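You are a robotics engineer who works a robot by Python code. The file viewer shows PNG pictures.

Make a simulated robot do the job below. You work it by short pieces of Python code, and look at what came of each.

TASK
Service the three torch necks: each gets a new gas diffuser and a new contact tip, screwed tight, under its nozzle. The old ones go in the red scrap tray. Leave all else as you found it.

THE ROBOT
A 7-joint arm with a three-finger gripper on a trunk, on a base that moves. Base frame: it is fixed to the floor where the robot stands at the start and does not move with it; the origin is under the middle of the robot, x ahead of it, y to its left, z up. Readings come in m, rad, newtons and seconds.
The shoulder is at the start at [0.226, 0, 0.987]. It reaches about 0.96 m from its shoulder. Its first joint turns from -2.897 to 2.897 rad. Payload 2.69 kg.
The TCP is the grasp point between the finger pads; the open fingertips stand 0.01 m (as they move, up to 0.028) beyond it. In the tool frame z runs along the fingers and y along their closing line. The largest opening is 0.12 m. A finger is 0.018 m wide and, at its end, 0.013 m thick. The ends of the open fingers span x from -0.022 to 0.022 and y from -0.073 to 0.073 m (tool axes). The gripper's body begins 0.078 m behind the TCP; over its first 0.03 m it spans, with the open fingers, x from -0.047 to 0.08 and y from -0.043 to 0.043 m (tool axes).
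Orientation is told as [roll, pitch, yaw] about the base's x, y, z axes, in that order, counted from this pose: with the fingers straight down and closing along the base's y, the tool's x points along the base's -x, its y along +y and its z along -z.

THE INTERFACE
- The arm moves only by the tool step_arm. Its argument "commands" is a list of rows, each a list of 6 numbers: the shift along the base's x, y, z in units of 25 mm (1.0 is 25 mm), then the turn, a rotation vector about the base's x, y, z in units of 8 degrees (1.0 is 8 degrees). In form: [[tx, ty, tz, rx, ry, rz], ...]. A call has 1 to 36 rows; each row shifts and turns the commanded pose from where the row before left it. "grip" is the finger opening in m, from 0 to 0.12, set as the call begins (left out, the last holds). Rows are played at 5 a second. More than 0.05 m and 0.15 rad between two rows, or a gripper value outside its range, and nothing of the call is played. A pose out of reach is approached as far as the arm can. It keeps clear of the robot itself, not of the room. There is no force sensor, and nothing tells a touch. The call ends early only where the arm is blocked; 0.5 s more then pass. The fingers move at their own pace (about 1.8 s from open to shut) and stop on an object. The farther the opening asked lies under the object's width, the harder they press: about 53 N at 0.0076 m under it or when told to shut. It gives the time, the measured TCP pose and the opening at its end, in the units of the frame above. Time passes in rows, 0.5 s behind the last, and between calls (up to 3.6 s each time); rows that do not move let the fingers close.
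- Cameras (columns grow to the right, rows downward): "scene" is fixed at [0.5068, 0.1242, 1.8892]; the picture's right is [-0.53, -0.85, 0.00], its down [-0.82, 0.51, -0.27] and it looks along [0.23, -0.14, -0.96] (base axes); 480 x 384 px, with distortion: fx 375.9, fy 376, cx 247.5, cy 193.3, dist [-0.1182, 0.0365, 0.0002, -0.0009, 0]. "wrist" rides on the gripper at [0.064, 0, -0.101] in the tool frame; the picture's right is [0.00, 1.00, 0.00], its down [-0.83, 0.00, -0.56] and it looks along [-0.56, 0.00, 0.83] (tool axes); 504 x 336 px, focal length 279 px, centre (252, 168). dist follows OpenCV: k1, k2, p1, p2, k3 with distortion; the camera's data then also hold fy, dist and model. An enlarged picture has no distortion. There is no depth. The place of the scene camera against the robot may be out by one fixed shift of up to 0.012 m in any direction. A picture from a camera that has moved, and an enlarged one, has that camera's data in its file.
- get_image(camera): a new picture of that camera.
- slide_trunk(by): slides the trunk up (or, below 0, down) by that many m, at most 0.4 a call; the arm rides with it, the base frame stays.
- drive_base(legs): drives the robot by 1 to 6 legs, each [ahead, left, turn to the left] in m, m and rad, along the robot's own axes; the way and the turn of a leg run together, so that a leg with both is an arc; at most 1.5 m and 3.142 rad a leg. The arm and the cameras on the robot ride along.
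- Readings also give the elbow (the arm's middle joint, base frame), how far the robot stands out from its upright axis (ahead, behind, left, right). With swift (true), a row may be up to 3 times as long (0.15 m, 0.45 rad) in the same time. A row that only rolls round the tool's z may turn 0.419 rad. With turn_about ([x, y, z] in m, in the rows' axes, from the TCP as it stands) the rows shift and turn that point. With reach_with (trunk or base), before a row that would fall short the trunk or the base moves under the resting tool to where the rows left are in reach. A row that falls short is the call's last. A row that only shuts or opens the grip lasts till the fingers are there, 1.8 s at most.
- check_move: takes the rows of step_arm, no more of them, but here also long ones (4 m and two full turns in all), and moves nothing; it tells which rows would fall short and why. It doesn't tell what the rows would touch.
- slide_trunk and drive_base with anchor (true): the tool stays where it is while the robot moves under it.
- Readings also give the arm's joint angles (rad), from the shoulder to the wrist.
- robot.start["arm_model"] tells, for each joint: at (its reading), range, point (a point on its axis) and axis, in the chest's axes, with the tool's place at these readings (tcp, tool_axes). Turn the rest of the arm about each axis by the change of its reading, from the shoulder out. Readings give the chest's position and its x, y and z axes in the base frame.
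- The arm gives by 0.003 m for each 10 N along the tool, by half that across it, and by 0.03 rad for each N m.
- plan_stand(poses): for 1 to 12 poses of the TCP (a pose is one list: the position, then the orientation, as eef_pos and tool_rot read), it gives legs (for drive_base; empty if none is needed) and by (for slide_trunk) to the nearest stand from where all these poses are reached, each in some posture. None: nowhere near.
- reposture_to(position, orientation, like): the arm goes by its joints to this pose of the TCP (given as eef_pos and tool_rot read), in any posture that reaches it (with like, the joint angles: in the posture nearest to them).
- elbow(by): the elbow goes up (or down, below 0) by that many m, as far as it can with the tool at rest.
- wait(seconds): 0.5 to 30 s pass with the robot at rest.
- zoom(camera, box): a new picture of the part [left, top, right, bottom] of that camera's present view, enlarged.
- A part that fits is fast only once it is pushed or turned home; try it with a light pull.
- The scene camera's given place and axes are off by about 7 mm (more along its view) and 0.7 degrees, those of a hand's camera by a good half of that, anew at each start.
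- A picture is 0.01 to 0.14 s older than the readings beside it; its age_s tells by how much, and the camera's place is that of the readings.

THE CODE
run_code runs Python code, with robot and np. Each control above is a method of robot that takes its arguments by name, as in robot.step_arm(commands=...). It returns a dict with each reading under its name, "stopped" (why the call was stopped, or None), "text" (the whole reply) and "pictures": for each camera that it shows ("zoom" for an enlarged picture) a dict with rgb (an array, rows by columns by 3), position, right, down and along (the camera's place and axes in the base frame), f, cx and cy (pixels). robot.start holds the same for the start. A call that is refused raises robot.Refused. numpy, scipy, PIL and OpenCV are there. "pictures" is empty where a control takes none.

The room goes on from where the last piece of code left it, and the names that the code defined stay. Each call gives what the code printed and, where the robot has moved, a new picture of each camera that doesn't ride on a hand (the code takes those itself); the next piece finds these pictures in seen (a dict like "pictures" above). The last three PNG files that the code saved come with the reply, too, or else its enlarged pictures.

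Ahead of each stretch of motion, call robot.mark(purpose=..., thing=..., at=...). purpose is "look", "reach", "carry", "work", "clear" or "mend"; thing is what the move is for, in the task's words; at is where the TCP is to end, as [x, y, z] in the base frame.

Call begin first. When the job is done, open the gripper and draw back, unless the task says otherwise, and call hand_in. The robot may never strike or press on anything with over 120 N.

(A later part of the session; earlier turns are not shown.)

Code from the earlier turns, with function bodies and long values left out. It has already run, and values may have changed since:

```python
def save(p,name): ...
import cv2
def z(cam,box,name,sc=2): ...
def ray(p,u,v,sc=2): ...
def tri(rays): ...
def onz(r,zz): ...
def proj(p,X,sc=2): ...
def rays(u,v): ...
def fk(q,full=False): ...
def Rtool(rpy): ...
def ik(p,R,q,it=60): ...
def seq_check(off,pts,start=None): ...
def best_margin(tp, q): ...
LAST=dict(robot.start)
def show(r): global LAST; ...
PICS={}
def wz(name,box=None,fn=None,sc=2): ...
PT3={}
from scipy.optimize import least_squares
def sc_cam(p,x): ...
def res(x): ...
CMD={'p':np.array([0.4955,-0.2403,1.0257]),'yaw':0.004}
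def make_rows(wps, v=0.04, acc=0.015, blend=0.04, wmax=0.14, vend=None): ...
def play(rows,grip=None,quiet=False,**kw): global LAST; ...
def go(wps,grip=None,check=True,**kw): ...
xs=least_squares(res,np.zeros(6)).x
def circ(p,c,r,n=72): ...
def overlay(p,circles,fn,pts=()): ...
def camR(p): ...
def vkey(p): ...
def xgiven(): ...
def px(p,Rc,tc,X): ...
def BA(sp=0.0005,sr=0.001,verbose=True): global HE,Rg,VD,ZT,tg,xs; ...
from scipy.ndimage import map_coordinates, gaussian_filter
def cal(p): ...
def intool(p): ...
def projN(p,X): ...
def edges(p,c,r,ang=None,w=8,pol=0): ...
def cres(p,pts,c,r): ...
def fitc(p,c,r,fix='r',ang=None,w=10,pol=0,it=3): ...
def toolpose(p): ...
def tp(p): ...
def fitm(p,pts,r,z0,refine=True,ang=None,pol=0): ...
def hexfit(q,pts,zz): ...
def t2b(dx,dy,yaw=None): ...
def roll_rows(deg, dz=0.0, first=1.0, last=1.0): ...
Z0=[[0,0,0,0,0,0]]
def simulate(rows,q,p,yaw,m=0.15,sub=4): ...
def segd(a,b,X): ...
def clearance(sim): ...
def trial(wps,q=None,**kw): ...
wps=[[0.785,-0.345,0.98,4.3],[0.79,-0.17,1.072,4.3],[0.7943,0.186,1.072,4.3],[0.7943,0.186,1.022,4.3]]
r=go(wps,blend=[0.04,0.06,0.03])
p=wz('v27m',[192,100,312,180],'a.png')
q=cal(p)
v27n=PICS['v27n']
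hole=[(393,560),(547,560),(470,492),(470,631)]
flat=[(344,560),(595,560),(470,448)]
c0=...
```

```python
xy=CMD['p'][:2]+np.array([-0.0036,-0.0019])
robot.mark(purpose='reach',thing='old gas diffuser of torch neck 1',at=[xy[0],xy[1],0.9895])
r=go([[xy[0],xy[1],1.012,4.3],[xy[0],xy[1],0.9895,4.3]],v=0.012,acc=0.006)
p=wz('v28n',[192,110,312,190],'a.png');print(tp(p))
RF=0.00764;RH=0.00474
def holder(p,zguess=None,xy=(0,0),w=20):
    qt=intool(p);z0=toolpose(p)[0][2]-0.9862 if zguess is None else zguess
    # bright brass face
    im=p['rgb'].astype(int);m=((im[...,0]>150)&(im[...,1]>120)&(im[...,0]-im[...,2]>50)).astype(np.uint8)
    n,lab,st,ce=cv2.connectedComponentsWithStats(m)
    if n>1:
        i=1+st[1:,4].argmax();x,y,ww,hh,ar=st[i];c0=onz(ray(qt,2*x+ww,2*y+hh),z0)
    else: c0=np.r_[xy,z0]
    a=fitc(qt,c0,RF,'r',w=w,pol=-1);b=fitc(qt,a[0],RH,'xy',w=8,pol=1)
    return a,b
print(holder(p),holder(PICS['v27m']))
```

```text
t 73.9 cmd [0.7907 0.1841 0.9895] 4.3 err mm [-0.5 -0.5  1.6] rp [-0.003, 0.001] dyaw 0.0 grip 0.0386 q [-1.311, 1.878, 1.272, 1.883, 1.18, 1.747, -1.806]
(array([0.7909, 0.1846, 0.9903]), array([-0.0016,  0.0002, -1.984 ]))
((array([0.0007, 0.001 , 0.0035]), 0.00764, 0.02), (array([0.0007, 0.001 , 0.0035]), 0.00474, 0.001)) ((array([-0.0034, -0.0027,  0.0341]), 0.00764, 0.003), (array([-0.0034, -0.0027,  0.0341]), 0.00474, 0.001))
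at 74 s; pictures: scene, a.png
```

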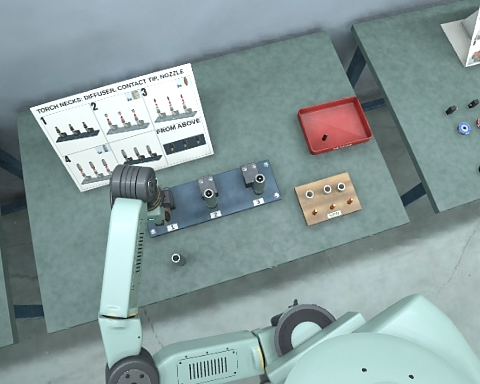

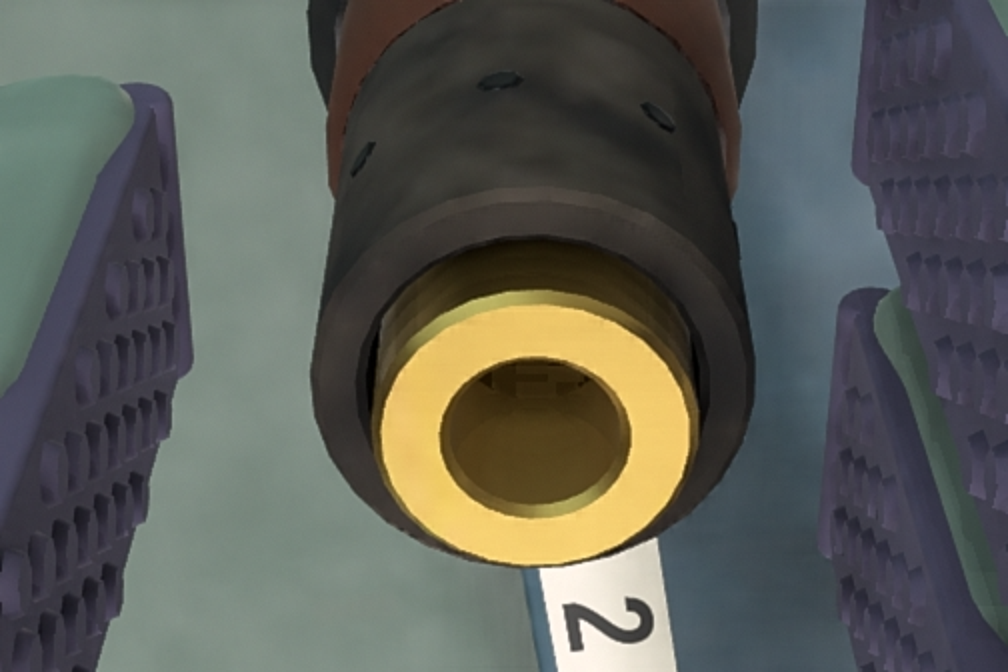

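```python
robot.mark(purpose='work',thing='old gas diffuser of torch neck 1',at=[0.7915,0.1845,1.03])
d=t2b(0.0006,0.0004)/0.025
r=play([[d[0],d[1],0,0,0,0]]+Z0*2,grip=0.017)
p=wz('v29n',[192,110,312,190],'a.png');print(holder(p))
r=go([[CMD['p'][0],CMD['p'][1],1.028,4.3]],v=0.012,acc=0.005)
p=wz('v30n',[192,90,312,170],'b.png');print(tp(p))
for tx,ty in [(0.825,-0.36),(0.785,-0.393)]:
    trial([[0.7915,0.1845,1.078,4.3],[0.79,-0.16,1.078,4.3],[tx,ty,0.98,4.3],[tx,ty,0.868,4.3]],blend=[0.025,0.06,0.03])
```

```text
t 75.3 cmd [0.7913 0.1845 0.9895] 4.3 err mm [-0.8 -0.9  1.4] rp [0.001, -0.001] dyaw -0.001 grip 0.0217 q [-1.311, 1.878, 1.274, 1.883, 1.18, 1.747, -1.806]
((array([0.0006, 0.0007, 0.0032]), 0.00764, 0.012), (array([0.0006, 0.0007, 0.0032]), 0.00474, 0.001))
t 76.6 cmd [0.7913 0.1845 1.028 ] 4.3 err mm [-0.1  1.3 -0.3] rp [-0.001, -0.001] dyaw -0.001 grip 0.0217 q [-1.3, 1.927, 1.225, 1.815, 1.129, 1.799, -1.782]
(array([0.7923, 0.1869, 1.027 ]), array([-0.0037,  0.0011, -1.9855]))
20 [ 0.09  1.77  1.63  1.3   1.36  1.56 -2.53] elbow [ 0.721 -0.014  1.099] clear (np.float64(0.081), 3, 3, array([ 0.825, -0.36 ,  0.868]))
21 [ 0.16  1.78  1.64  1.33  1.35  1.55 -2.63] elbow [ 0.715 -0.038  1.103] clear (np.float64(0.081), 3, 3, array([ 0.785, -0.393,  0.868]))
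at 77 s; pictures: scene, a.png, b.png
```

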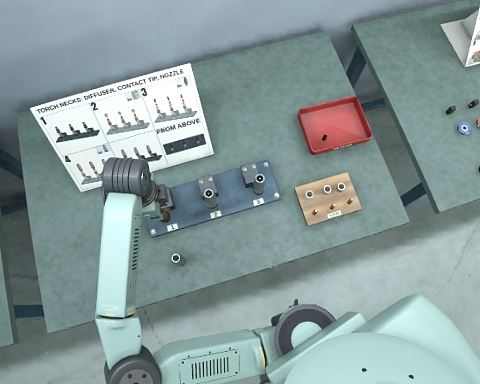

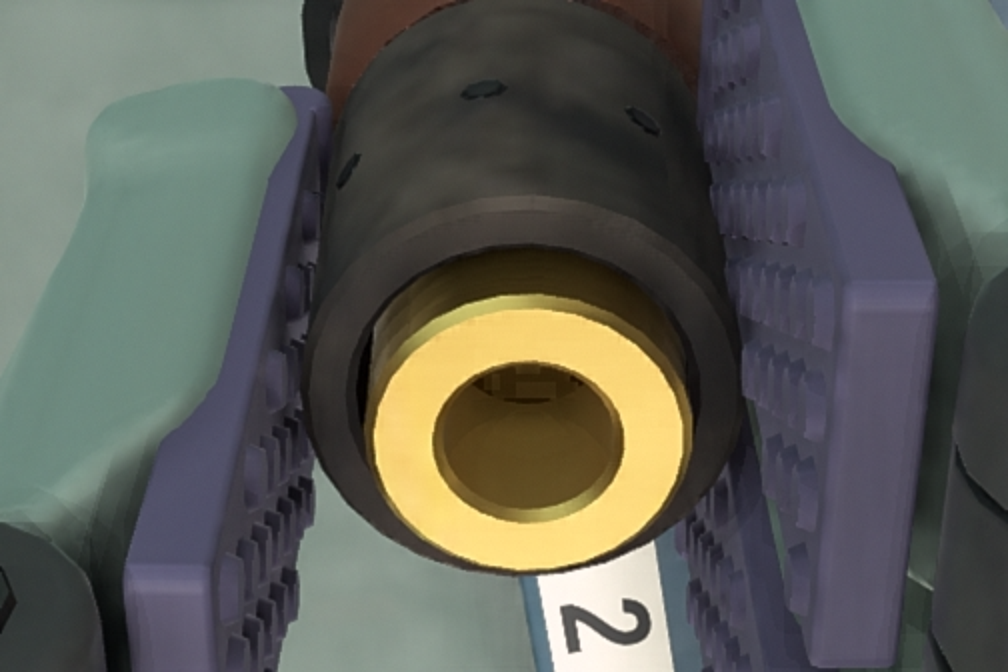

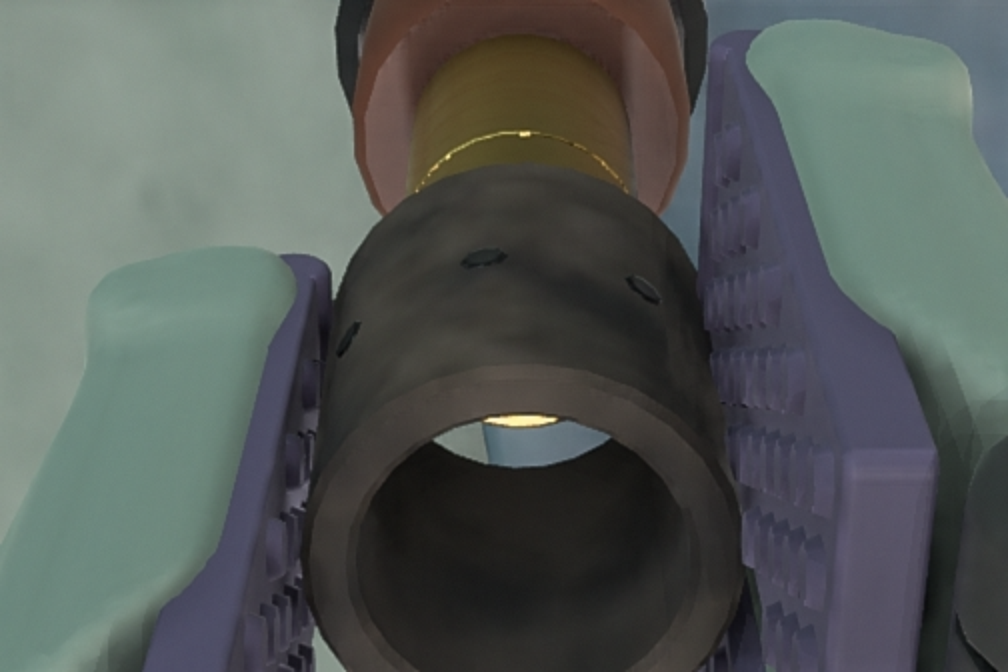

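```python
p=wz('v30m',[207,70,297,130],'a.png');q=cal(p)
def ring_on_axis(q,n,pts):
    # radius and height of a ring round the known axis from a few points
    f=lambda x:cres(q,np.array(pts,float),np.r_[n,x[0]],x[1])*1e3
    return least_squares(f,[0.96,0.008],x_scale=1e-3).x
robot.mark(purpose='carry',thing='old gas diffuser of torch neck 1',at=[0.835,-0.357,0.872])
wps=[[0.7915,0.1845,1.078,4.3],[0.80,-0.16,1.078,4.3],[0.835,-0.357,0.98,4.3],[0.835,-0.357,0.872,4.3]]
trial(wps,blend=[0.025,0.06,0.04])
r=go(wps,blend=[0.025,0.06,0.04]);print(r['elbow'])
robot.mark(purpose='clear',thing='old gas diffuser of torch neck 1',at=[0.835,-0.357,0.872])
r=play(Z0,grip=0.036)
wz('v31',None,'b.png')
```

```text
20 [ 0.09  1.77  1.63  1.27  1.36  1.57 -2.51] elbow [ 0.721 -0.014  1.1  ] clear (np.float64(0.082), 3, 3, array([ 0.835, -0.357,  0.872]))
t 81.1 cmd [ 0.835 -0.357  0.872] 4.3 err mm [ 0.8 -2.5  0.8] rp [-0.002, -0.002] dyaw 0.001 grip 0.0217 q [0.096, 1.799, 1.677, 1.257, 1.318, 1.543, -2.491]
[0.7196, -0.0151, 1.1127]
t 81.6 cmd [ 0.835 -0.357  0.872] 4.3 err mm [ 0.8 -2.5  0.7] rp [-0.002, -0.002] dyaw 0.001 grip 0.0357 q [0.096, 1.799, 1.677, 1.258, 1.318, 1.543, -2.491]
at 82 s; pictures: scene, a.png, b.png
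```

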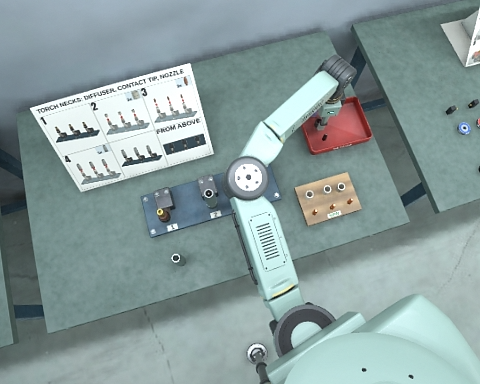

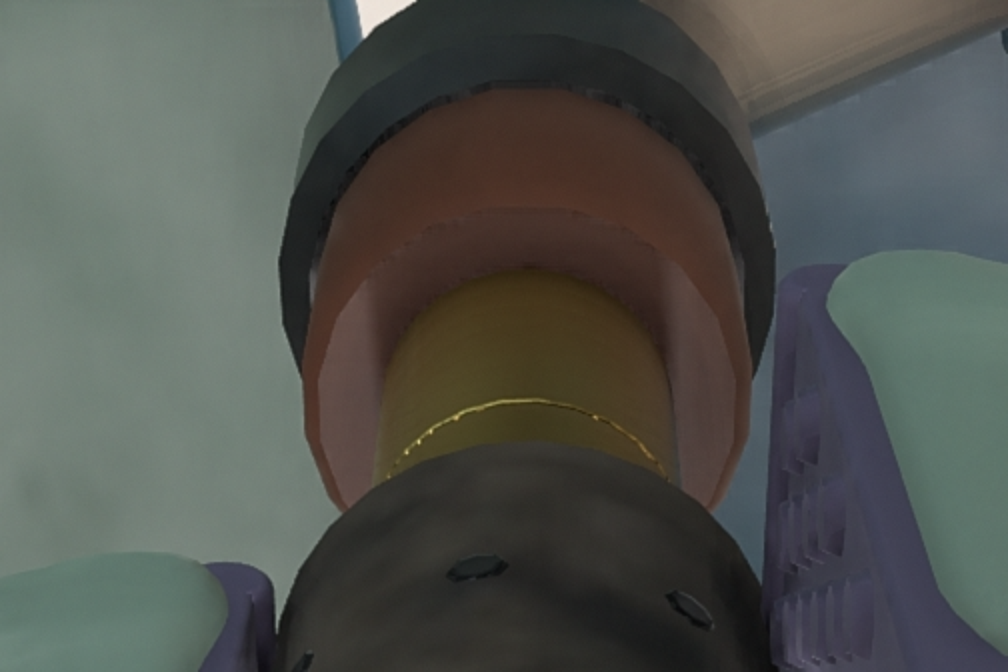

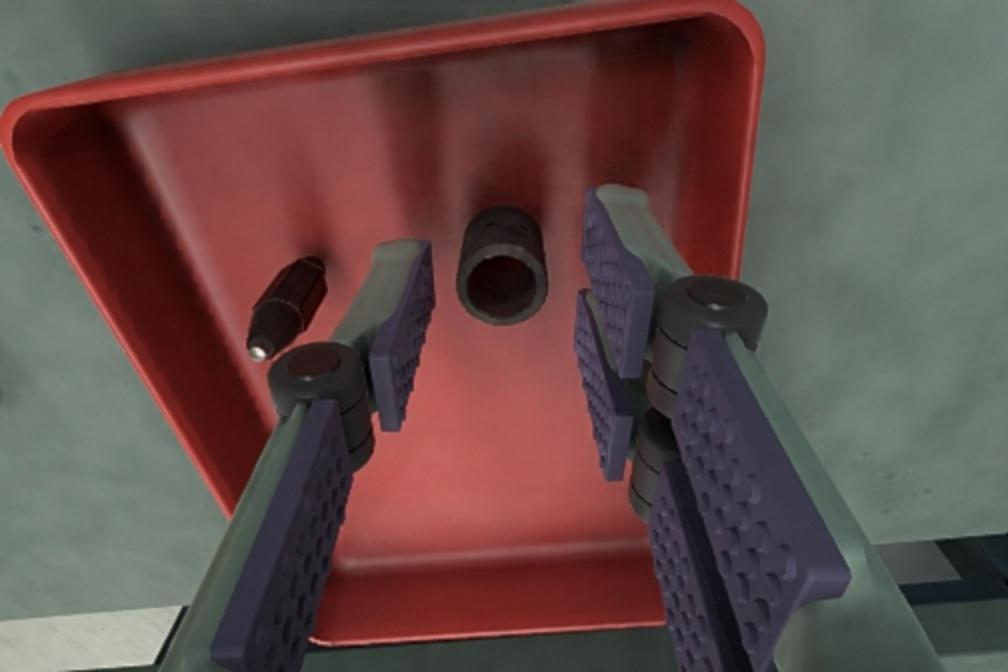

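```python
dC=PT3['dC']
wps=[[0.835,-0.357,0.94,4.3],[dC[0],dC[1],0.94,3.6],[dC[0],dC[1],0.90,3.6]]
sim=trial(wps,blend=[0.04,0.03]);print([round(s_[1][3][2],3) for s_ in sim])
robot.mark(purpose='reach',thing='new gas diffuser',at=[dC[0],dC[1],0.90])
r=go(wps,blend=[0.04,0.03]);print(r['elbow'])
p=wz('v32n',[192,80,312,160],'a.png');print(tp(p))
wz('v32',None,'b.png')
```

```text
10 [-0.43  1.85  1.4   2.2   1.25  1.54 -2.25] elbow [0.7   0.162 1.136] clear (np.float64(0.098), 3, 3, array([ 0.835, -0.357,  0.887]))
[np.float64(1.116), np.float64(1.13), np.float64(1.145), np.float64(1.151), np.float64(1.154), np.float64(1.156), np.float64(1.156), np.float64(1.153), np.float64(1.142), np.float64(1.136)]
t 84.1 cmd [ 0.6551 -0.1966  0.9   ] 3.6 err mm [-1.   0.9 -0.7] rp [0.002, 0.003] dyaw 0.001 grip 0.0357 q [-0.426, 1.831, 1.396, 2.204, 1.264, 1.553, -2.253]
[0.7013, 0.1656, 1.1302]
(array([ 0.6546, -0.1958,  0.8997]), array([ 0.0039,  0.0041, -2.6825]))
at 84 s; pictures: scene, a.png, b.png
```

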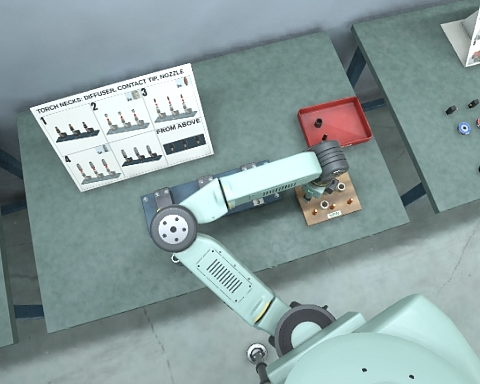

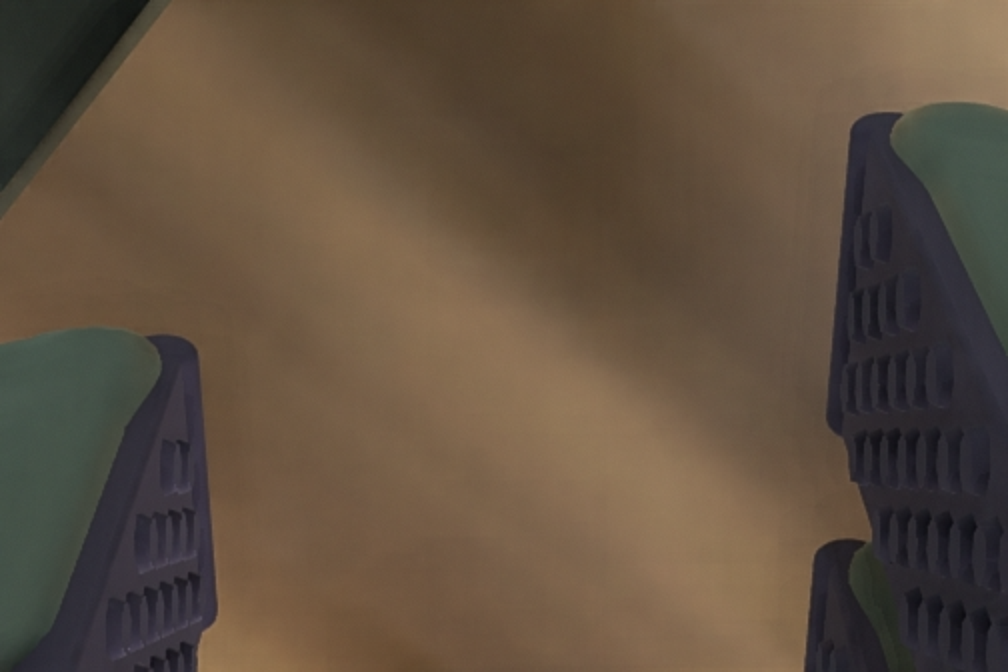

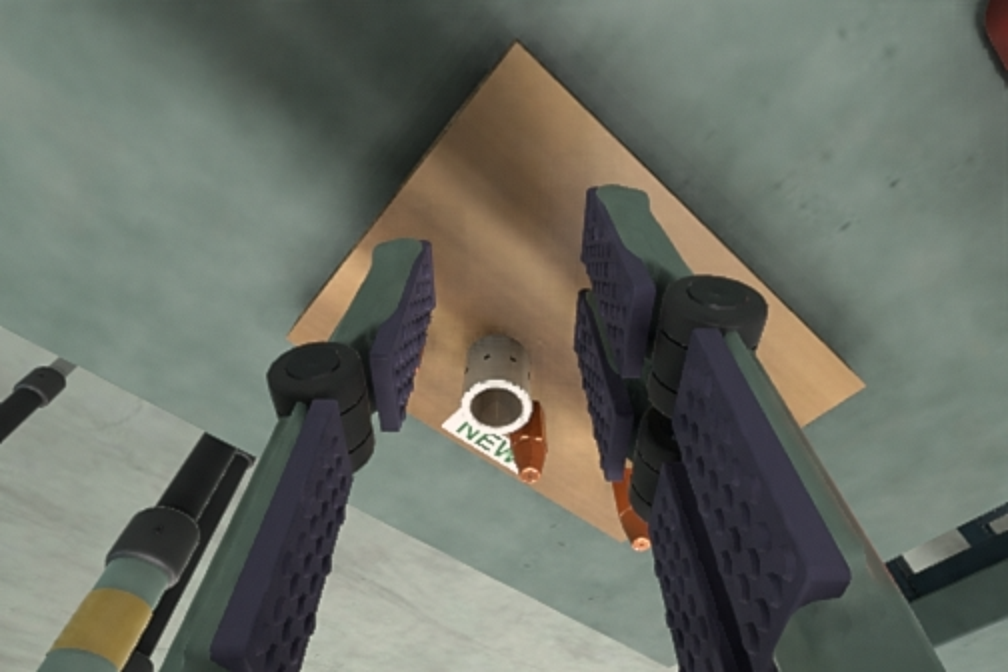

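```python
S5=z('scene',[285,160,375,232],'a.png')
p=wz('v32m',[200,150,335,290],'b.png');q=cal(p)
v32=PICS['v32'];q=cal(v32)
print('diffuser',onz(ray(q,496,405),0.86),'tips',onz(ray(q,530,475),0.866),onz(ray(q,641,543),0.866))
print('corners',[onz(ray(q,*u),0.834) for u in [(516,42),(288,337),(866,385)]])
print([(k,proj(q,PT3[k])) for k in('dA','dB','dC','tA','tB','tC','c2','c4')])
print(LAST['text'])
```

```text
diffuser [ 0.6068 -0.2162  0.86  ] tips [ 0.5894 -0.2372  0.866 ] [ 0.576  -0.2901  0.866 ]
corners [array([ 0.6978, -0.1772,  0.834 ]), array([ 0.5823, -0.148 ,  0.834 ]), array([ 0.6556, -0.3425,  0.834 ])]
[('dA', array([721.2233, 441.8478])), ('dB', array([646.5691, 366.5293])), ('dC', array([509.6325, 253.5411])), ('tA', array([643.3696, 541.778 ])), ('tB', array([530.8259, 472.3592])), ('tC', array([391.3016, 385.9344])), ('c2', array([866.8559, 382.1967])), ('c4', array([284.4425, 335.2819]))]
t: 84.1
eef_pos: [0.6541, -0.1957, 0.8993]
tool_rot: [0.002, 0.003, -2.682]
grip_width: 0.0357
joint angles: [-0.426, 1.831, 1.396, 2.204, 1.264, 1.553, -2.253]
elbow: [0.7013, 0.1656, 1.1302]
joints allow a turn about the tool's z of: [5.236, -0.873]
trunk travel left (down, up): [-0.608, 0.005]
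robot x, y, heading: [0.1433, 0.0483, -0.0]
stands out: [0.623, 0.306, 0.306, 0.306]
chest position: [0.2727, 0.0504, 1.0332]
chest axes: [[1.0, 0.004, 0.0], [-0.004, 1.0, 0.0], [0.0, 0.0, 1.0]]
at 84 s; pictures: a.png, b.png
```

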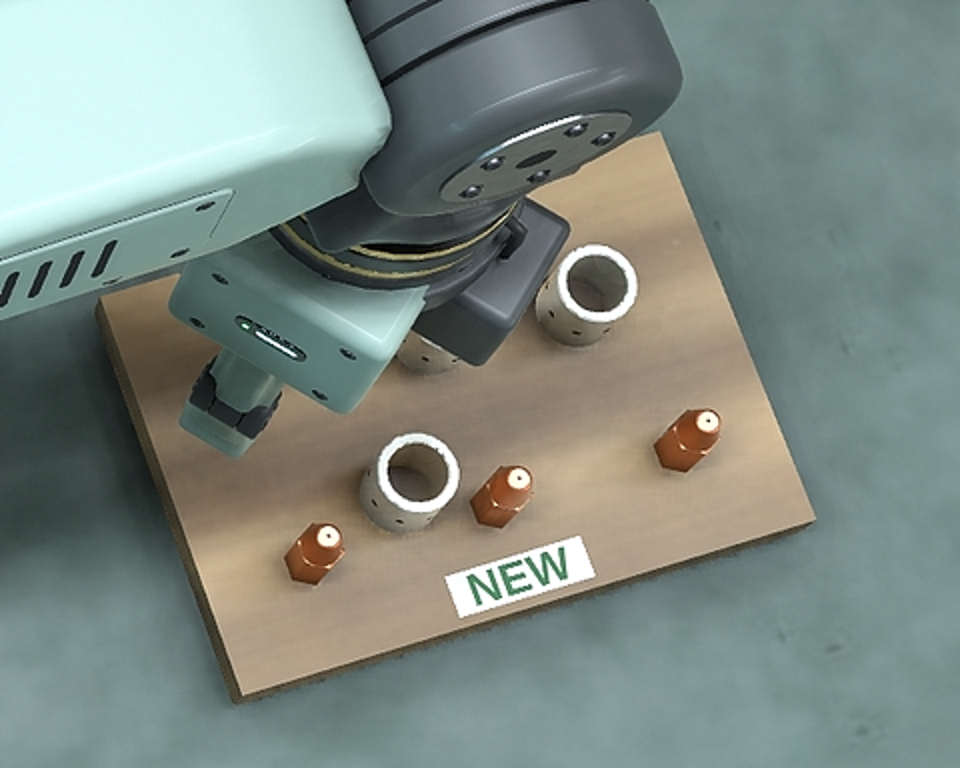

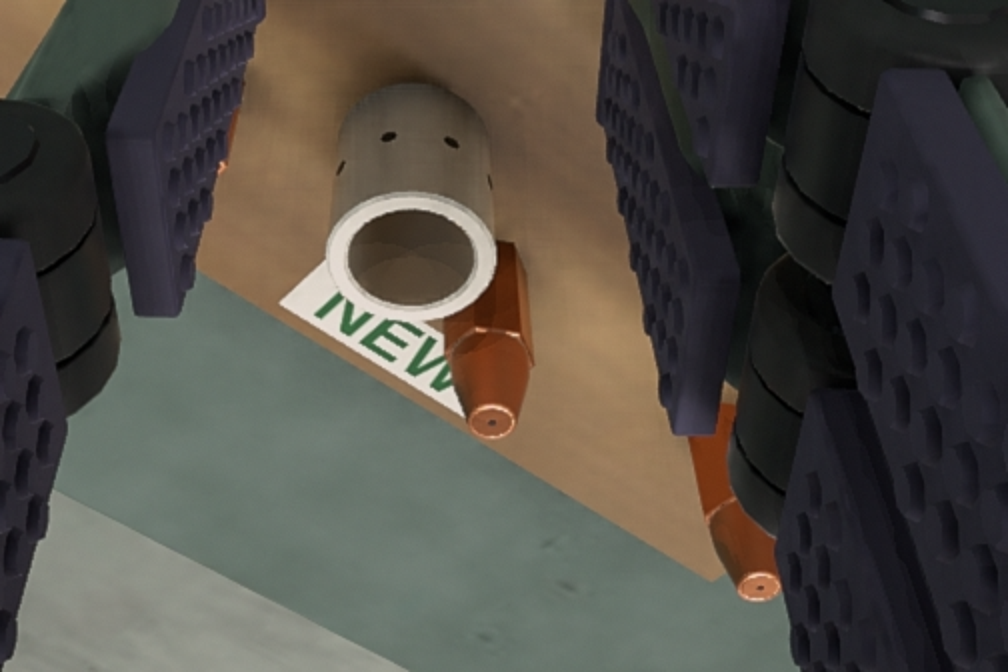

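```python
v32m=PICS['v32m'];q=cal(v32m)
c,r_,e=fitc(q,onz(ray(q,412,257),0.86),0.0114,'z',w=8,pol=-1);print(c,r_,e)
c_in=fitc(q,c,0.0088,'z',w=8,pol=1);print(c_in)
qs=sc_cam(S5,xs);print(onz(ray(qs,419,473),0.86))
PARTS={k:PT3[k][:2].copy() for k in('dA','dB','dC','tA','tB','tC')};PARTS['dC']=c[:2]+[0.0005,0.0003]
def fclear(k,yaw,w,parts):
    o=parts[k];best=(9,None)
    ex=np.array([-np.cos(yaw),-np.sin(yaw)]);ey=np.array([-np.sin(yaw),np.cos(yaw)])
    for j,pp in parts.items():
        if j==k:continue
        x,y=(pp-o)@ex,(pp-o)@ey;rr=0.0114 if j[0]=='d' else 0.007
        for hx,y0,y1 in((0.009,-w/2-0.017,-0.005),(0.022,0.005,w/2+0.017)):
            d=np.hypot(max(abs(x)-hx,0),max(y0-y,y-y1,0))-rr
            if d<best[0]:best=(d,j)
    return round(best[0]*1000),best[1]
for k in PARTS:
    print(k,[(round(yw,1),fclear(k,yw,0.034 if k[0]=='d' else 0.024,PARTS)[0]) for yw in np.arange(-1.0,4.3,0.3)])
```

```text
[ 0.6058 -0.2168  0.86  ] 0.011202353736189495 0.062
(array([ 0.6058, -0.2168,  0.86  ]), np.float64(0.008301943933129092), 0.001)
[ 0.6068 -0.2165  0.86  ]
dA [(np.float64(-1.0), -8), (np.float64(-0.7), -5), (np.float64(-0.4), -3), (np.float64(-0.1), -4), (np.float64(0.2), -9), (np.float64(0.5), -1), (np.float64(0.8), 5), (np.float64(1.1), 2), (np.float64(1.4), 7), (np.float64(1.7), 7), (np.float64(2.0), 3), (np.float64(2.3), 0), (np.float64(2.6), -4), (np.float64(2.9), -3), (np.float64(3.2), -2), (np.float64(3.5), 7), (np.float64(3.8), 16), (np.float64(4.1), 13)]
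dB [(np.float64(-1.0), 5), (np.float64(-0.7), -3), (np.float64(-0.4), -3), (np.float64(-0.1), -4), (np.float64(0.2), -4), (np.float64(0.5), 0), (np.float64(0.8), 2), (np.float64(1.1), 0), (np.float64(1.4), -4), (np.float64(1.7), 4), (np.float64(2.0), -3), (np.float64(2.3), -8), (np.float64(2.6), -4), (np.float64(2.9), -3), (np.float64(3.2), -7), (np.float64(3.5), -6), (np.float64(3.8), 2), (np.float64(4.1), 2)]
dC [(np.float64(-1.0), -7), (np.float64(-0.7), -7), (np.float64(-0.4), -7), (np.float64(-0.1), -7), (np.float64(0.2), -7), (np.float64(0.5), -7), (np.float64(0.8), -6), (np.float64(1.1), -4), (np.float64(1.4), -6), (np.float64(1.7), -7), (np.float64(2.0), -7), (np.float64(2.3), -7), (np.float64(2.6), -7), (np.float64(2.9), -7), (np.float64(3.2), -7), (np.float64(3.5), -7), (np.float64(3.8), -4), (np.float64(4.1), 0)]
tA [(np.float64(-1.0), 1), (np.float64(-0.7), 4), (np.float64(-0.4), 11), (np.float64(-0.1), 15), (np.float64(0.2), 14), (np.float64(0.5), 12), (np.float64(0.8), 14), (np.float64(1.1), 8), (np.float64(1.4), 7), (np.float64(1.7), 8), (np.float64(2.0), 7), (np.float64(2.3), 13), (np.float64(2.6), 18), (np.float64(2.9), 19), (np.float64(3.2), 15), (np.float64(3.5), 12), (np.float64(3.8), 5), (np.float64(4.1), 1)]
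tB [(np.float64(-1.0), -11), (np.float64(-0.7), -11), (np.float64(-0.4), -11), (np.float64(-0.1), -11), (np.float64(0.2), -11), (np.float64(0.5), -10), (np.float64(0.8), -8), (np.float64(1.1), -1), (np.float64(1.4), 2), (np.float64(1.7), -2), (np.float64(2.0), -8), (np.float64(2.3), -11), (np.float64(2.6), -11), (np.float64(2.9), -10), (np.float64(3.2), -4), (np.float64(3.5), 1), (np.float64(3.8), 0), (np.float64(4.1), -6)]
tC [(np.float64(-1.0), 8), (np.float64(-0.7), 2), (np.float64(-0.4), -6), (np.float64(-0.1), -8), (np.float64(0.2), -8), (np.float64(0.5), -6), (np.float64(0.8), 2), (np.float64(1.1), 8), (np.float64(1.4), 5), (np.float64(1.7), 0), (np.float64(2.0), -2), (np.float64(2.3), -7), (np.float64(2.6), -11), (np.float64(2.9), -9), (np.float64(3.2), -7), (np.float64(3.5), -9), (np.float64(3.8), -11), (np.float64(4.1), -7)]
at 84 s; pictures: none, as the robot has not moved
```

```python
import itertools
ys=np.arange(-1.0,4.15,0.05)
for D in itertools.permutations(['dA','dB','dC']):
  for T in itertools.permutations(['tA','tB','tC']):
    parts=dict(PARTS);out=[]
    for k in [x for pr in zip(D,T) for x in pr]:
        if len(parts)==1:break
        cl=[fclear(k,y,0.032 if k[0]=='d' else 0.022,parts)[0] for y in ys];i=int(np.argmax(cl))
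        hi=[(c_,round(float(y),2)) for c_,y in zip(cl,ys) if y>2.5]
        out.append((k,cl[i],round(float(ys[i]),2),max(hi)));parts.pop(k)
    if min(o[1] for o in out)>=7:print(out)
```

```text
[('dA', 17, 3.85, (17, 3.9)), ('tA', 33, 1.75, (33, 4.05)), ('dB', 22, 2.8, (22, 2.85)), ('tC', 9, 1.15, (-6, 3.3)), ('dC', 7, 0.45, (0, 4.1))]
[('dA', 17, 3.85, (17, 3.9)), ('tC', 9, 1.15, (-6, 3.3)), ('dB', 22, 2.8, (22, 2.85)), ('tA', 33, 1.75, (33, 4.05)), ('dC', 7, 0.45, (0, 4.1))]
at 84 s; pictures: none, as the robot has not moved
```

```python
dA=PT3['dA']
robot.mark(purpose='reach',thing='new gas diffuser',at=[dA[0],dA[1],0.90])
wps=[[0.640,-0.245,0.912,3.72],[dA[0],dA[1],0.90,3.85]]
sim=trial(wps,v=0.03,acc=0.01)
r=go(wps,v=0.03,acc=0.01);print(r['elbow'])
p=wz('v33n',[192,80,312,160],'a.png');print(tp(p))
wz('v33',None,'b.png')
def diffuser(p,z0,w=20):
    qt=intool(p);im=p['rgb'].astype(int);m=(im.min(2)>170).astype(np.uint8)
    n,lab,st,ce=cv2.connectedComponentsWithStats(m)
    i=1+st[1:,4].argmax();x,y,ww,hh,ar=st[i];c0=onz(ray(qt,2*x+ww,2*y+hh),z0)
    a=fitc(qt,c0,0.0083,'z',w=w,pol=1);b=fitc(qt,a[0],0.0114,'z',w=10,pol=-1)
    return a,b
print(diffuser(p,toolpose(p)[0][2]-0.86))
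```

```text
6 [-0.13  1.89  1.48  2.04  1.24  1.5  -2.62] elbow [0.714 0.061 1.148] clear (np.float64(0.124), 3, 4, array([ 0.653, -0.204,  0.902]))
t 85.6 cmd [ 0.6256 -0.2896  0.9   ] 3.85 err mm [-4.3 -3.1 -0.3] rp [0.002, 0.005] dyaw -0.003 grip 0.0357 q [-0.117, 1.899, 1.482, 2.039, 1.241, 1.504, -2.627]
[0.7131, 0.0572, 1.1497]
(array([ 0.6224, -0.2916,  0.9003]), array([ 0.002 ,  0.0066, -2.4367]))
((array([ 0.0117, -0.0029,  0.0403]), np.float64(0.007774549033605047), 0.109), (array([ 0.0112, -0.0024,  0.0403]), np.float64(0.01149592706785353), 0.06))
at 86 s; pictures: scene, a.png, b.png
```

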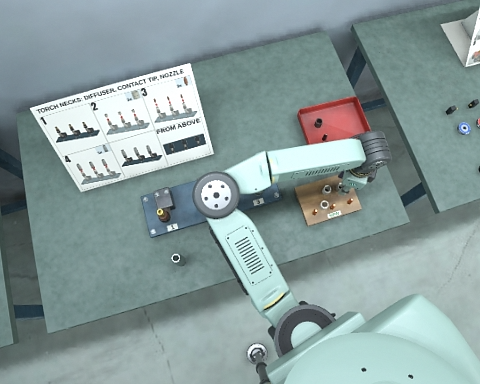

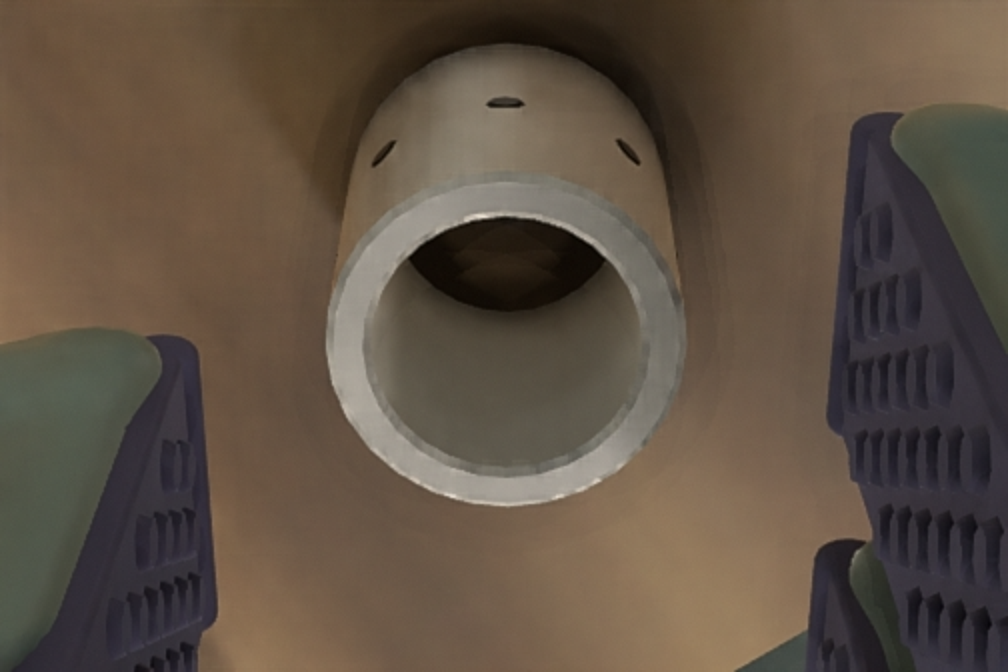

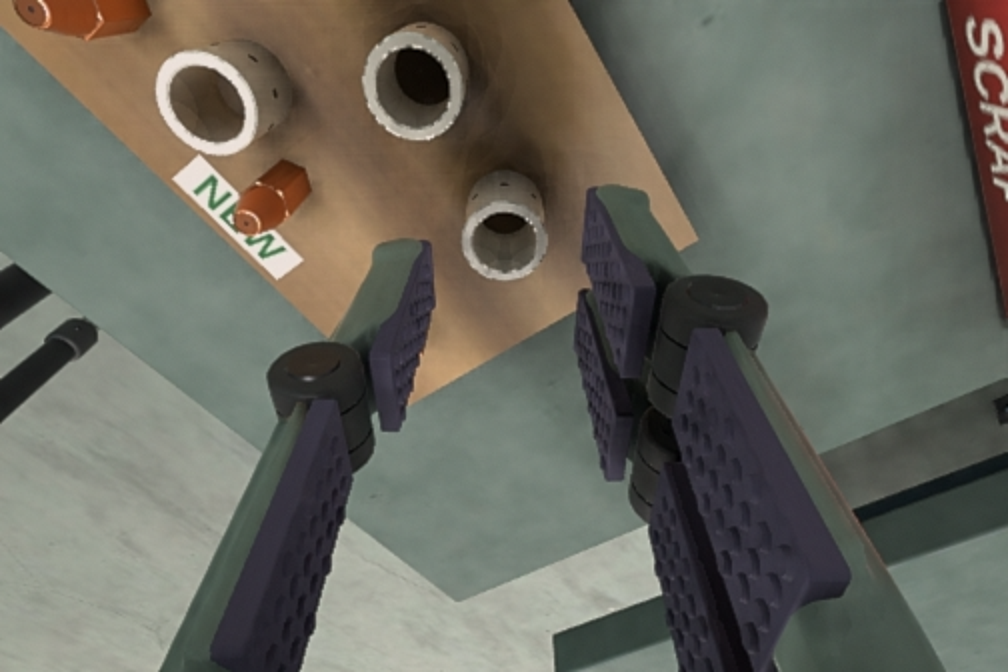

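```python
def ringsearch(q,c0,rings,rng=0.006,step=0.0003,zs=(0,),ang=None):
    a=np.radians(np.arange(0,360,6) if ang is None else np.array(ang));E=np.stack([np.cos(a),np.sin(a),0*a],1)
    im=gaussian_filter(q['rgb'].astype(float),(1.0,1.0,0))
    g=np.arange(-rng,rng+1e-9,step);C=np.array([[x,y,zz] for x in g for y in g for zz in zs])+c0
    sc=np.zeros(len(C))
    for r,dz,pol in rings:
        I=[]
        for rr in (r-0.0002,r+0.0002):
            X=(C[:,None]+[0,0,dz]+rr*E[None]).reshape(-1,3);U=(projN(q,X)+0.5)/2-0.5
            I.append(np.stack([map_coordinates(im[...,k],[U[:,1],U[:,0]],order=1,mode='nearest') for k in range(3)],-1))
        D=I[1]-I[0];v=np.linalg.norm(D,axis=1) if pol==0 else np.clip(pol*D.sum(1),0,None)
        sc+=np.sqrt(v).reshape(len(C),-1).mean(1)
    return C[sc.argmax()]
def diffuser(p,z0,xy=(0,0),rng=0.006):
    qt=intool(p);c=ringsearch(qt,np.r_[xy,z0],[(0.0088,0,1),(0.0110,0,-1)],rng=rng)
    a=fitc(qt,c,0.0088,'z',w=6,pol=1);b=fitc(qt,c,0.0112,'z',w=8,pol=-1)
    return a,b
p=PICS['v33n'];z0=toolpose(p)[0][2]-0.86
a,b=diffuser(p,z0);print(a,b)
overlay(intool(p),[(a[0],a[1]),(b[0],b[1]),(b[0]+[0,0,0.026],0.0114)],'a.png')
```

```text
(array([ 0.0023, -0.0005,  0.0403]), np.float64(0.008751319680383481), 0.064) (array([ 0.0024, -0.0006,  0.0403]), np.float64(0.010872241164776869), 0.062)
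at 86 s; pictures: a.png
```

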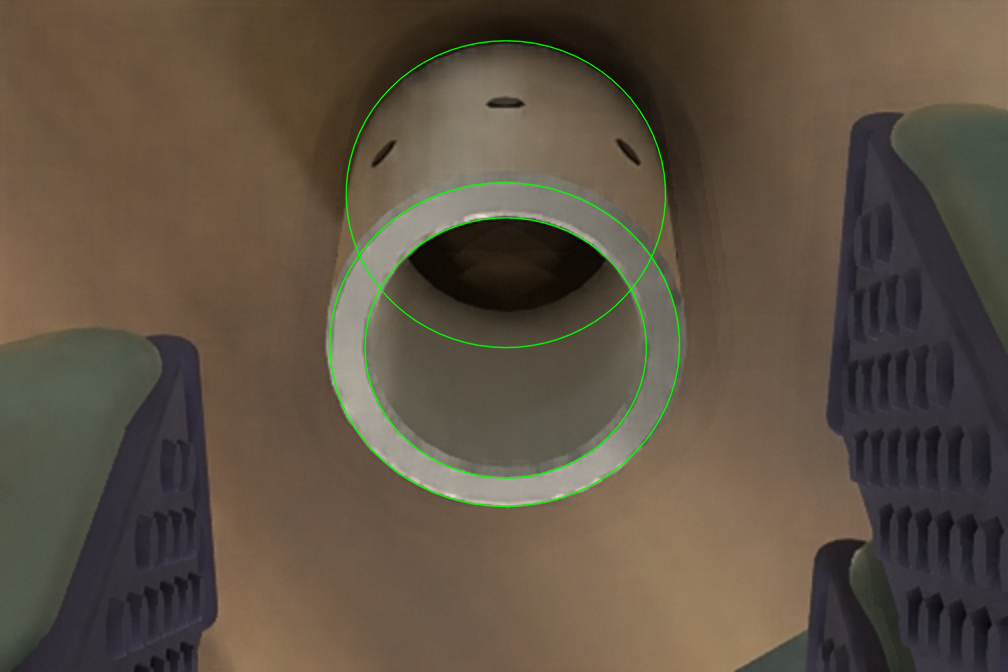

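```python
xy=CMD['p'][:2]+t2b(0.0012,-0.0005)
robot.mark(purpose='reach',thing='new gas diffuser',at=[xy[0],xy[1],0.867])
r=go([[xy[0],xy[1],0.89,3.85],[xy[0],xy[1],0.867,3.85]],v=0.012,acc=0.006)
p=wz('v34n',[192,110,312,190],'a.png');print(tp(p))
a,b=diffuser(p,toolpose(p)[0][2]-0.86,rng=0.004);print(a,b)
if np.hypot(*a[0][:2])<0.003:
    d=t2b(a[0][0]*0.7,(a[0][1]-0.0004)*0.7)/0.025
    r=play([[d[0],d[1],0,0,0,0]]+Z0*2,grip=0.017)
    p=wz('v35n',[192,110,312,190],'b.png');print(tp(p))
    print(diffuser(p,toolpose(p)[0][2]-0.86,rng=0.003))
```

```text
t 86.8 cmd [ 0.6262 -0.2885  0.867 ] 3.85 err mm [-1.1 -1.2  0.7] rp [0.002, 0.003] dyaw -0.004 grip 0.0357 q [-0.12, 1.864, 1.548, 2.065, 1.304, 1.456, -2.632]
(array([ 0.6259, -0.2885,  0.8666]), array([ 0.0035,  0.0045, -2.439 ]))
(array([-0.0021, -0.0004,  0.0066]), np.float64(0.00880459699259546), 0.052) (array([-0.002 , -0.0004,  0.0066]), np.float64(0.010814494975602225), 0.043)
t 87.5 cmd [ 0.6248 -0.289   0.867 ] 3.85 err mm [-0.7 -1.6 -0.5] rp [0.002, 0.005] dyaw -0.004 grip 0.0212 q [-0.115, 1.866, 1.548, 2.063, 1.304, 1.456, -2.635]
(array([ 0.6238, -0.2909,  0.867 ]), array([ 0.0026,  0.0042, -2.4363]))
((array([-0.0004,  0.0001,  0.007 ]), np.float64(0.008834740048961955), 0.051), (array([-0.0004,  0.0002,  0.007 ]), np.float64(0.010878942662588533), 0.045))
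at 88 s; pictures: scene, a.png, b.png
```

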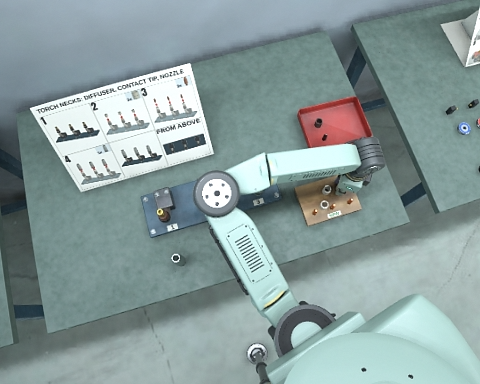

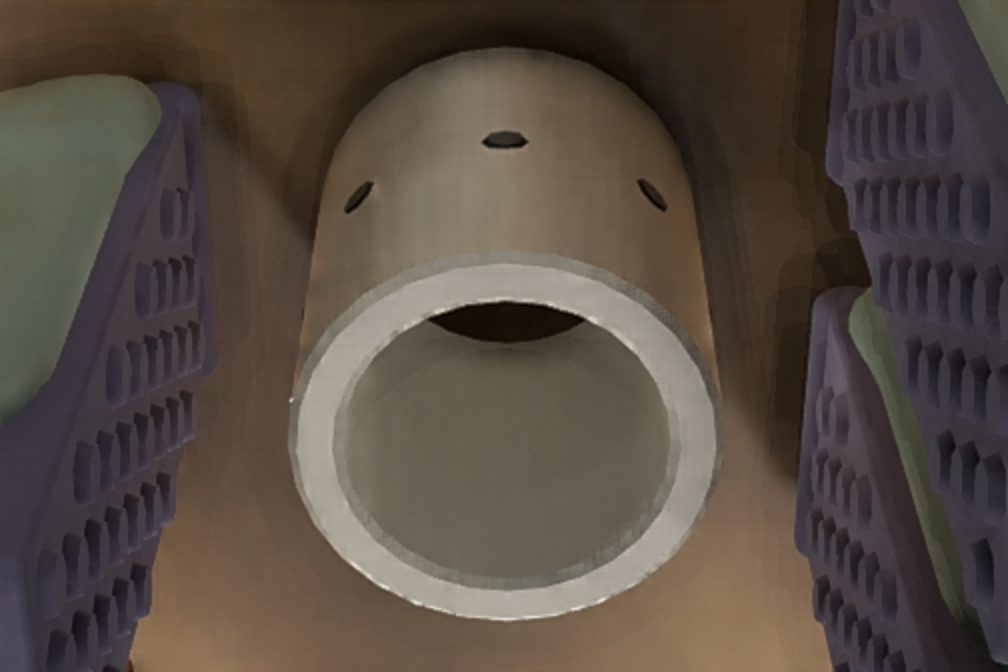

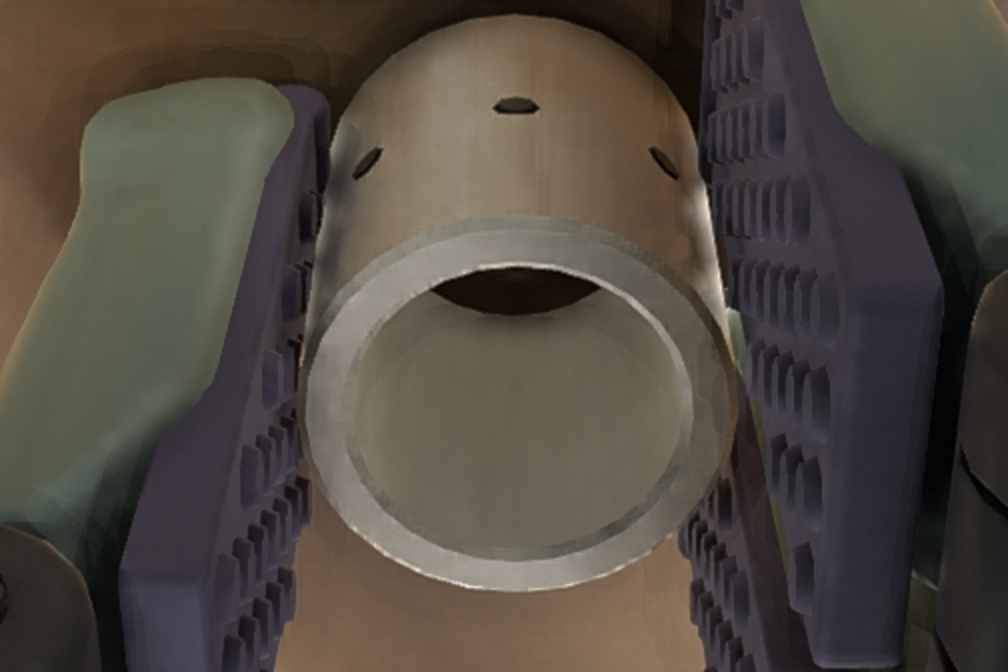

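```python
robot.mark(purpose='carry',thing='new gas diffuser',at=[0.7925,0.185,1.066])
c=CMD['p']
wps=[[c[0],c[1],0.94,3.85],[0.67,-0.17,1.075,3.85],[0.785,0.165,1.075,3.85],[0.7925,0.185,1.066,3.85]]
sim=trial(wps,blend=[0.04,0.06,0.02])
r=go(wps,blend=[0.04,0.06,0.02],vend=0.005)
p=wz('v36n',[207,50,297,110],'a.png');print(tp(p))
print(holder(p))
p2=wz('v36d',[192,110,312,190],'b.png');print(diffuser(p2,0.007,rng=0.002))
```

```text
18 [-1.28  1.97  1.18  1.74  1.09  1.86 -1.32] elbow [0.495 0.354 1.184] clear (np.float64(0.119), 3, 4, array([ 0.625, -0.289,  0.881]))
t 91.8 cmd [0.7925 0.185  1.066 ] 3.85 err mm [1.4 0.2 2.8] rp [-0.001, 0.001] dyaw 0.004 grip 0.0212 q [-1.25, 1.911, 1.131, 1.737, 1.138, 1.92, -1.349]
(array([0.7941, 0.1856, 1.0662]), array([-0.001 ,  0.002 , -2.4297]))
((array([-0.0005, -0.0011,  0.0772]), 0.00764, 0.059), (array([-0.001 , -0.0012,  0.0772]), 0.00474, 0.116))
((array([-0.0004,  0.0001,  0.007 ]), np.float64(0.008832229474410513), 0.058), (array([0.    , 0.0003, 0.007 ]), np.float64(0.011236106421616448), 0.027))
at 92 s; pictures: scene, a.png, b.png
```

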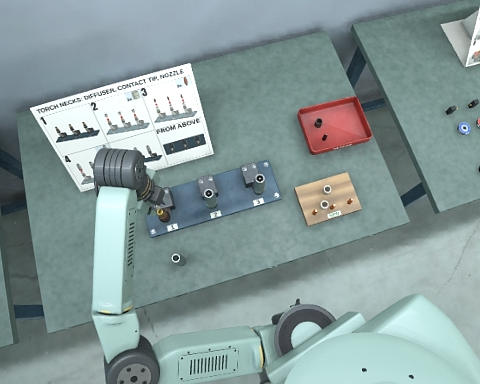

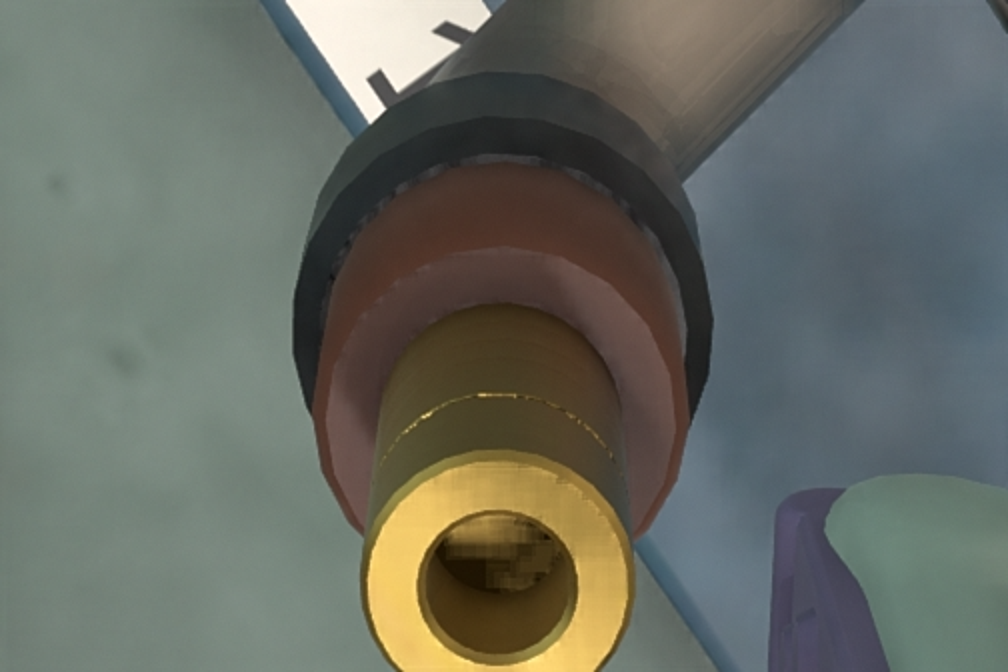

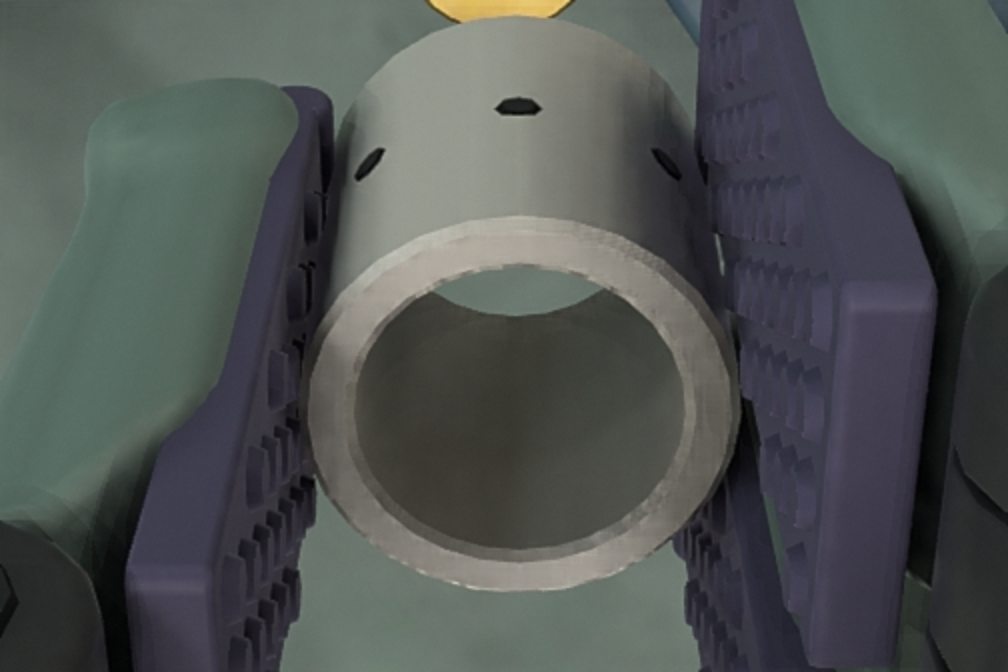

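```python
p=PICS['v36n'];q=cal(p);ZH=0.9862
c0=onz(ray(q,498,582),ZH);hc=fitc(q,c0,RH,'z',w=6,pol=1);hf=fitc(q,hc[0],RF,'z',w=6,pol=-1,ang=np.arange(-100,100,5)+np.degrees(CMD['yaw'])+180);print(hc,hf)
n=hc[0][:2]
R_={'collar_bot':[(500,72),(345,148),(660,152)],'collar_top':[(293,340),(500,117),(713,322)],'red_top':[(500,247),(327,405),(676,405),(345,337),(655,335)],'base':[(500,303),(400,360),(600,355)],'groove':[(500,395),(405,435),(600,440)]}
for k,pts in R_.items():
    x=ring_on_axis(q,n,pts);print(k,x,x[0]-ZH)
def on_axis_r(q,n,pts,r):
    f=lambda x:cres(q,np.array(pts,float),np.r_[n,x[0]],r)*1e3
    s=least_squares(f,[0.96],x_scale=1e-3);return s.x[0]-ZH,s.fun
for k,rr in (('collar_bot',0.0149),('collar_top',0.0149),('red_top',0.012),('base',0.0081),('groove',0.0081)):print(k,on_axis_r(q,n,R_[k],rr))
t,R=toolpose(p);print('diffuser bottom',t+R@[-0.0004,0.0001,0.033])
```

```text
(array([0.792 , 0.1853, 0.9862]), np.float64(0.004687925669790816), 0.001) (array([0.7919, 0.1853, 0.9862]), np.float64(0.007534239303647122), 0.002)
collar_bot [0.9218 0.015 ] -0.06436792295569083
collar_top [0.9357 0.015 ] -0.05049017739320372
red_top [0.9561 0.0116] -0.030137103446690405
base [0.9554 0.0078] -0.03081455125919741
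groove [0.9756 0.008 ] -0.010613536608920504
collar_bot (np.float64(-0.06528083360172132), array([-0.042 ,  0.1188, -0.0339]))
collar_top (np.float64(-0.050674212210557124), array([0.0266, 0.0512, 0.2148]))
red_top (np.float64(-0.028015621089861553), array([ 0.0833, -0.5705, -0.3471, -0.1583, -0.0495]))
base (np.float64(-0.029469105862834133), array([ 0.0821, -0.1885,  0.0206]))
groove (np.float64(-0.010201298130592784), array([ 0.034 , -0.1163,  0.0686]))
diffuser bottom [0.7939 0.1853 1.0332]
at 92 s; pictures: none, as the robot has not moved
```

```python
def multifit(q,c0,rings,zs=0.001,w=8,it=3):
    # rings: (r,dz,pol,half-angle round the camera side or None)
    c=np.array(c0,float);z0=c[2]
    a0=np.degrees(np.arctan2(*(q['position'][:2]-c[:2])[::-1]))
    for k in range(it):
        E=[edges(q,c+[0,0,dz],r,None if ha is None else a0+np.arange(-ha,ha+1,4),w if k==0 else 4,pol) for r,dz,pol,ha in rings]
        H,Wd=q['rgb'].shape[:2];E=[e[(e[:,0]>6)&(e[:,0]<2*Wd-6)&(e[:,1]>6)&(e[:,1]<2*H-6)] for e in E]
        f=lambda x:np.r_[np.concatenate([cres(q,e,x+[0,0,dz],r) for e,(r,dz,_,_) in zip(E,rings)])*1e4,(x[2]-z0)/zs]
        s=least_squares(f,c,loss='cauchy',x_scale=1e-3);c=s.x
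    return c,round(float(np.median(np.abs(s.fun)))/10,3)
TOP=[(RF,0,-1,None),(RH,0,1,None)]
c,e=multifit(q,hc[0],TOP,zs=0.003);print(c,e)
for k,pts in R_.items():
    x=ring_on_axis(q,c[:2],pts);print(k,x[1],x[0]-c[2])
for k,rr in (('collar_bot',0.015),('collar_top',0.015),('red_top',0.0118),('base',0.0081),('groove',0.0081)):
    a=on_axis_r(q,c[:2],R_[k],rr);print(k,a[0]+ZH-c[2],a[1])
print('offset',c-(t+R@[-0.0004,0.0001,0.033]))
```

```text
[0.7913 0.1848 0.9839] 0.015
collar_bot 0.01524046377965187 -0.06523332128302517
collar_top 0.01520020930405668 -0.05117377851899518
red_top 0.011749188325068022 -0.030553669377528347
base 0.00792373560958629 -0.031241023323334338
groove 0.008104707101818126 -0.010770991241165317
collar_bot -0.06676214978510076 [-0.0731  0.1512 -0.0038]
collar_top -0.05152169038251331 [0.1329 0.1111 0.3216]
red_top -0.030307937375552485 [-0.0525 -0.1964  0.0144 -0.0023  0.0885]
base -0.030388806481240982 [ 0.0474 -0.1557  0.0504]
groove -0.010790293552529806 [ 0.0077 -0.1007  0.0937]
offset [-0.0026 -0.0005 -0.0492]
at 92 s; pictures: none, as the robot has not moved
```

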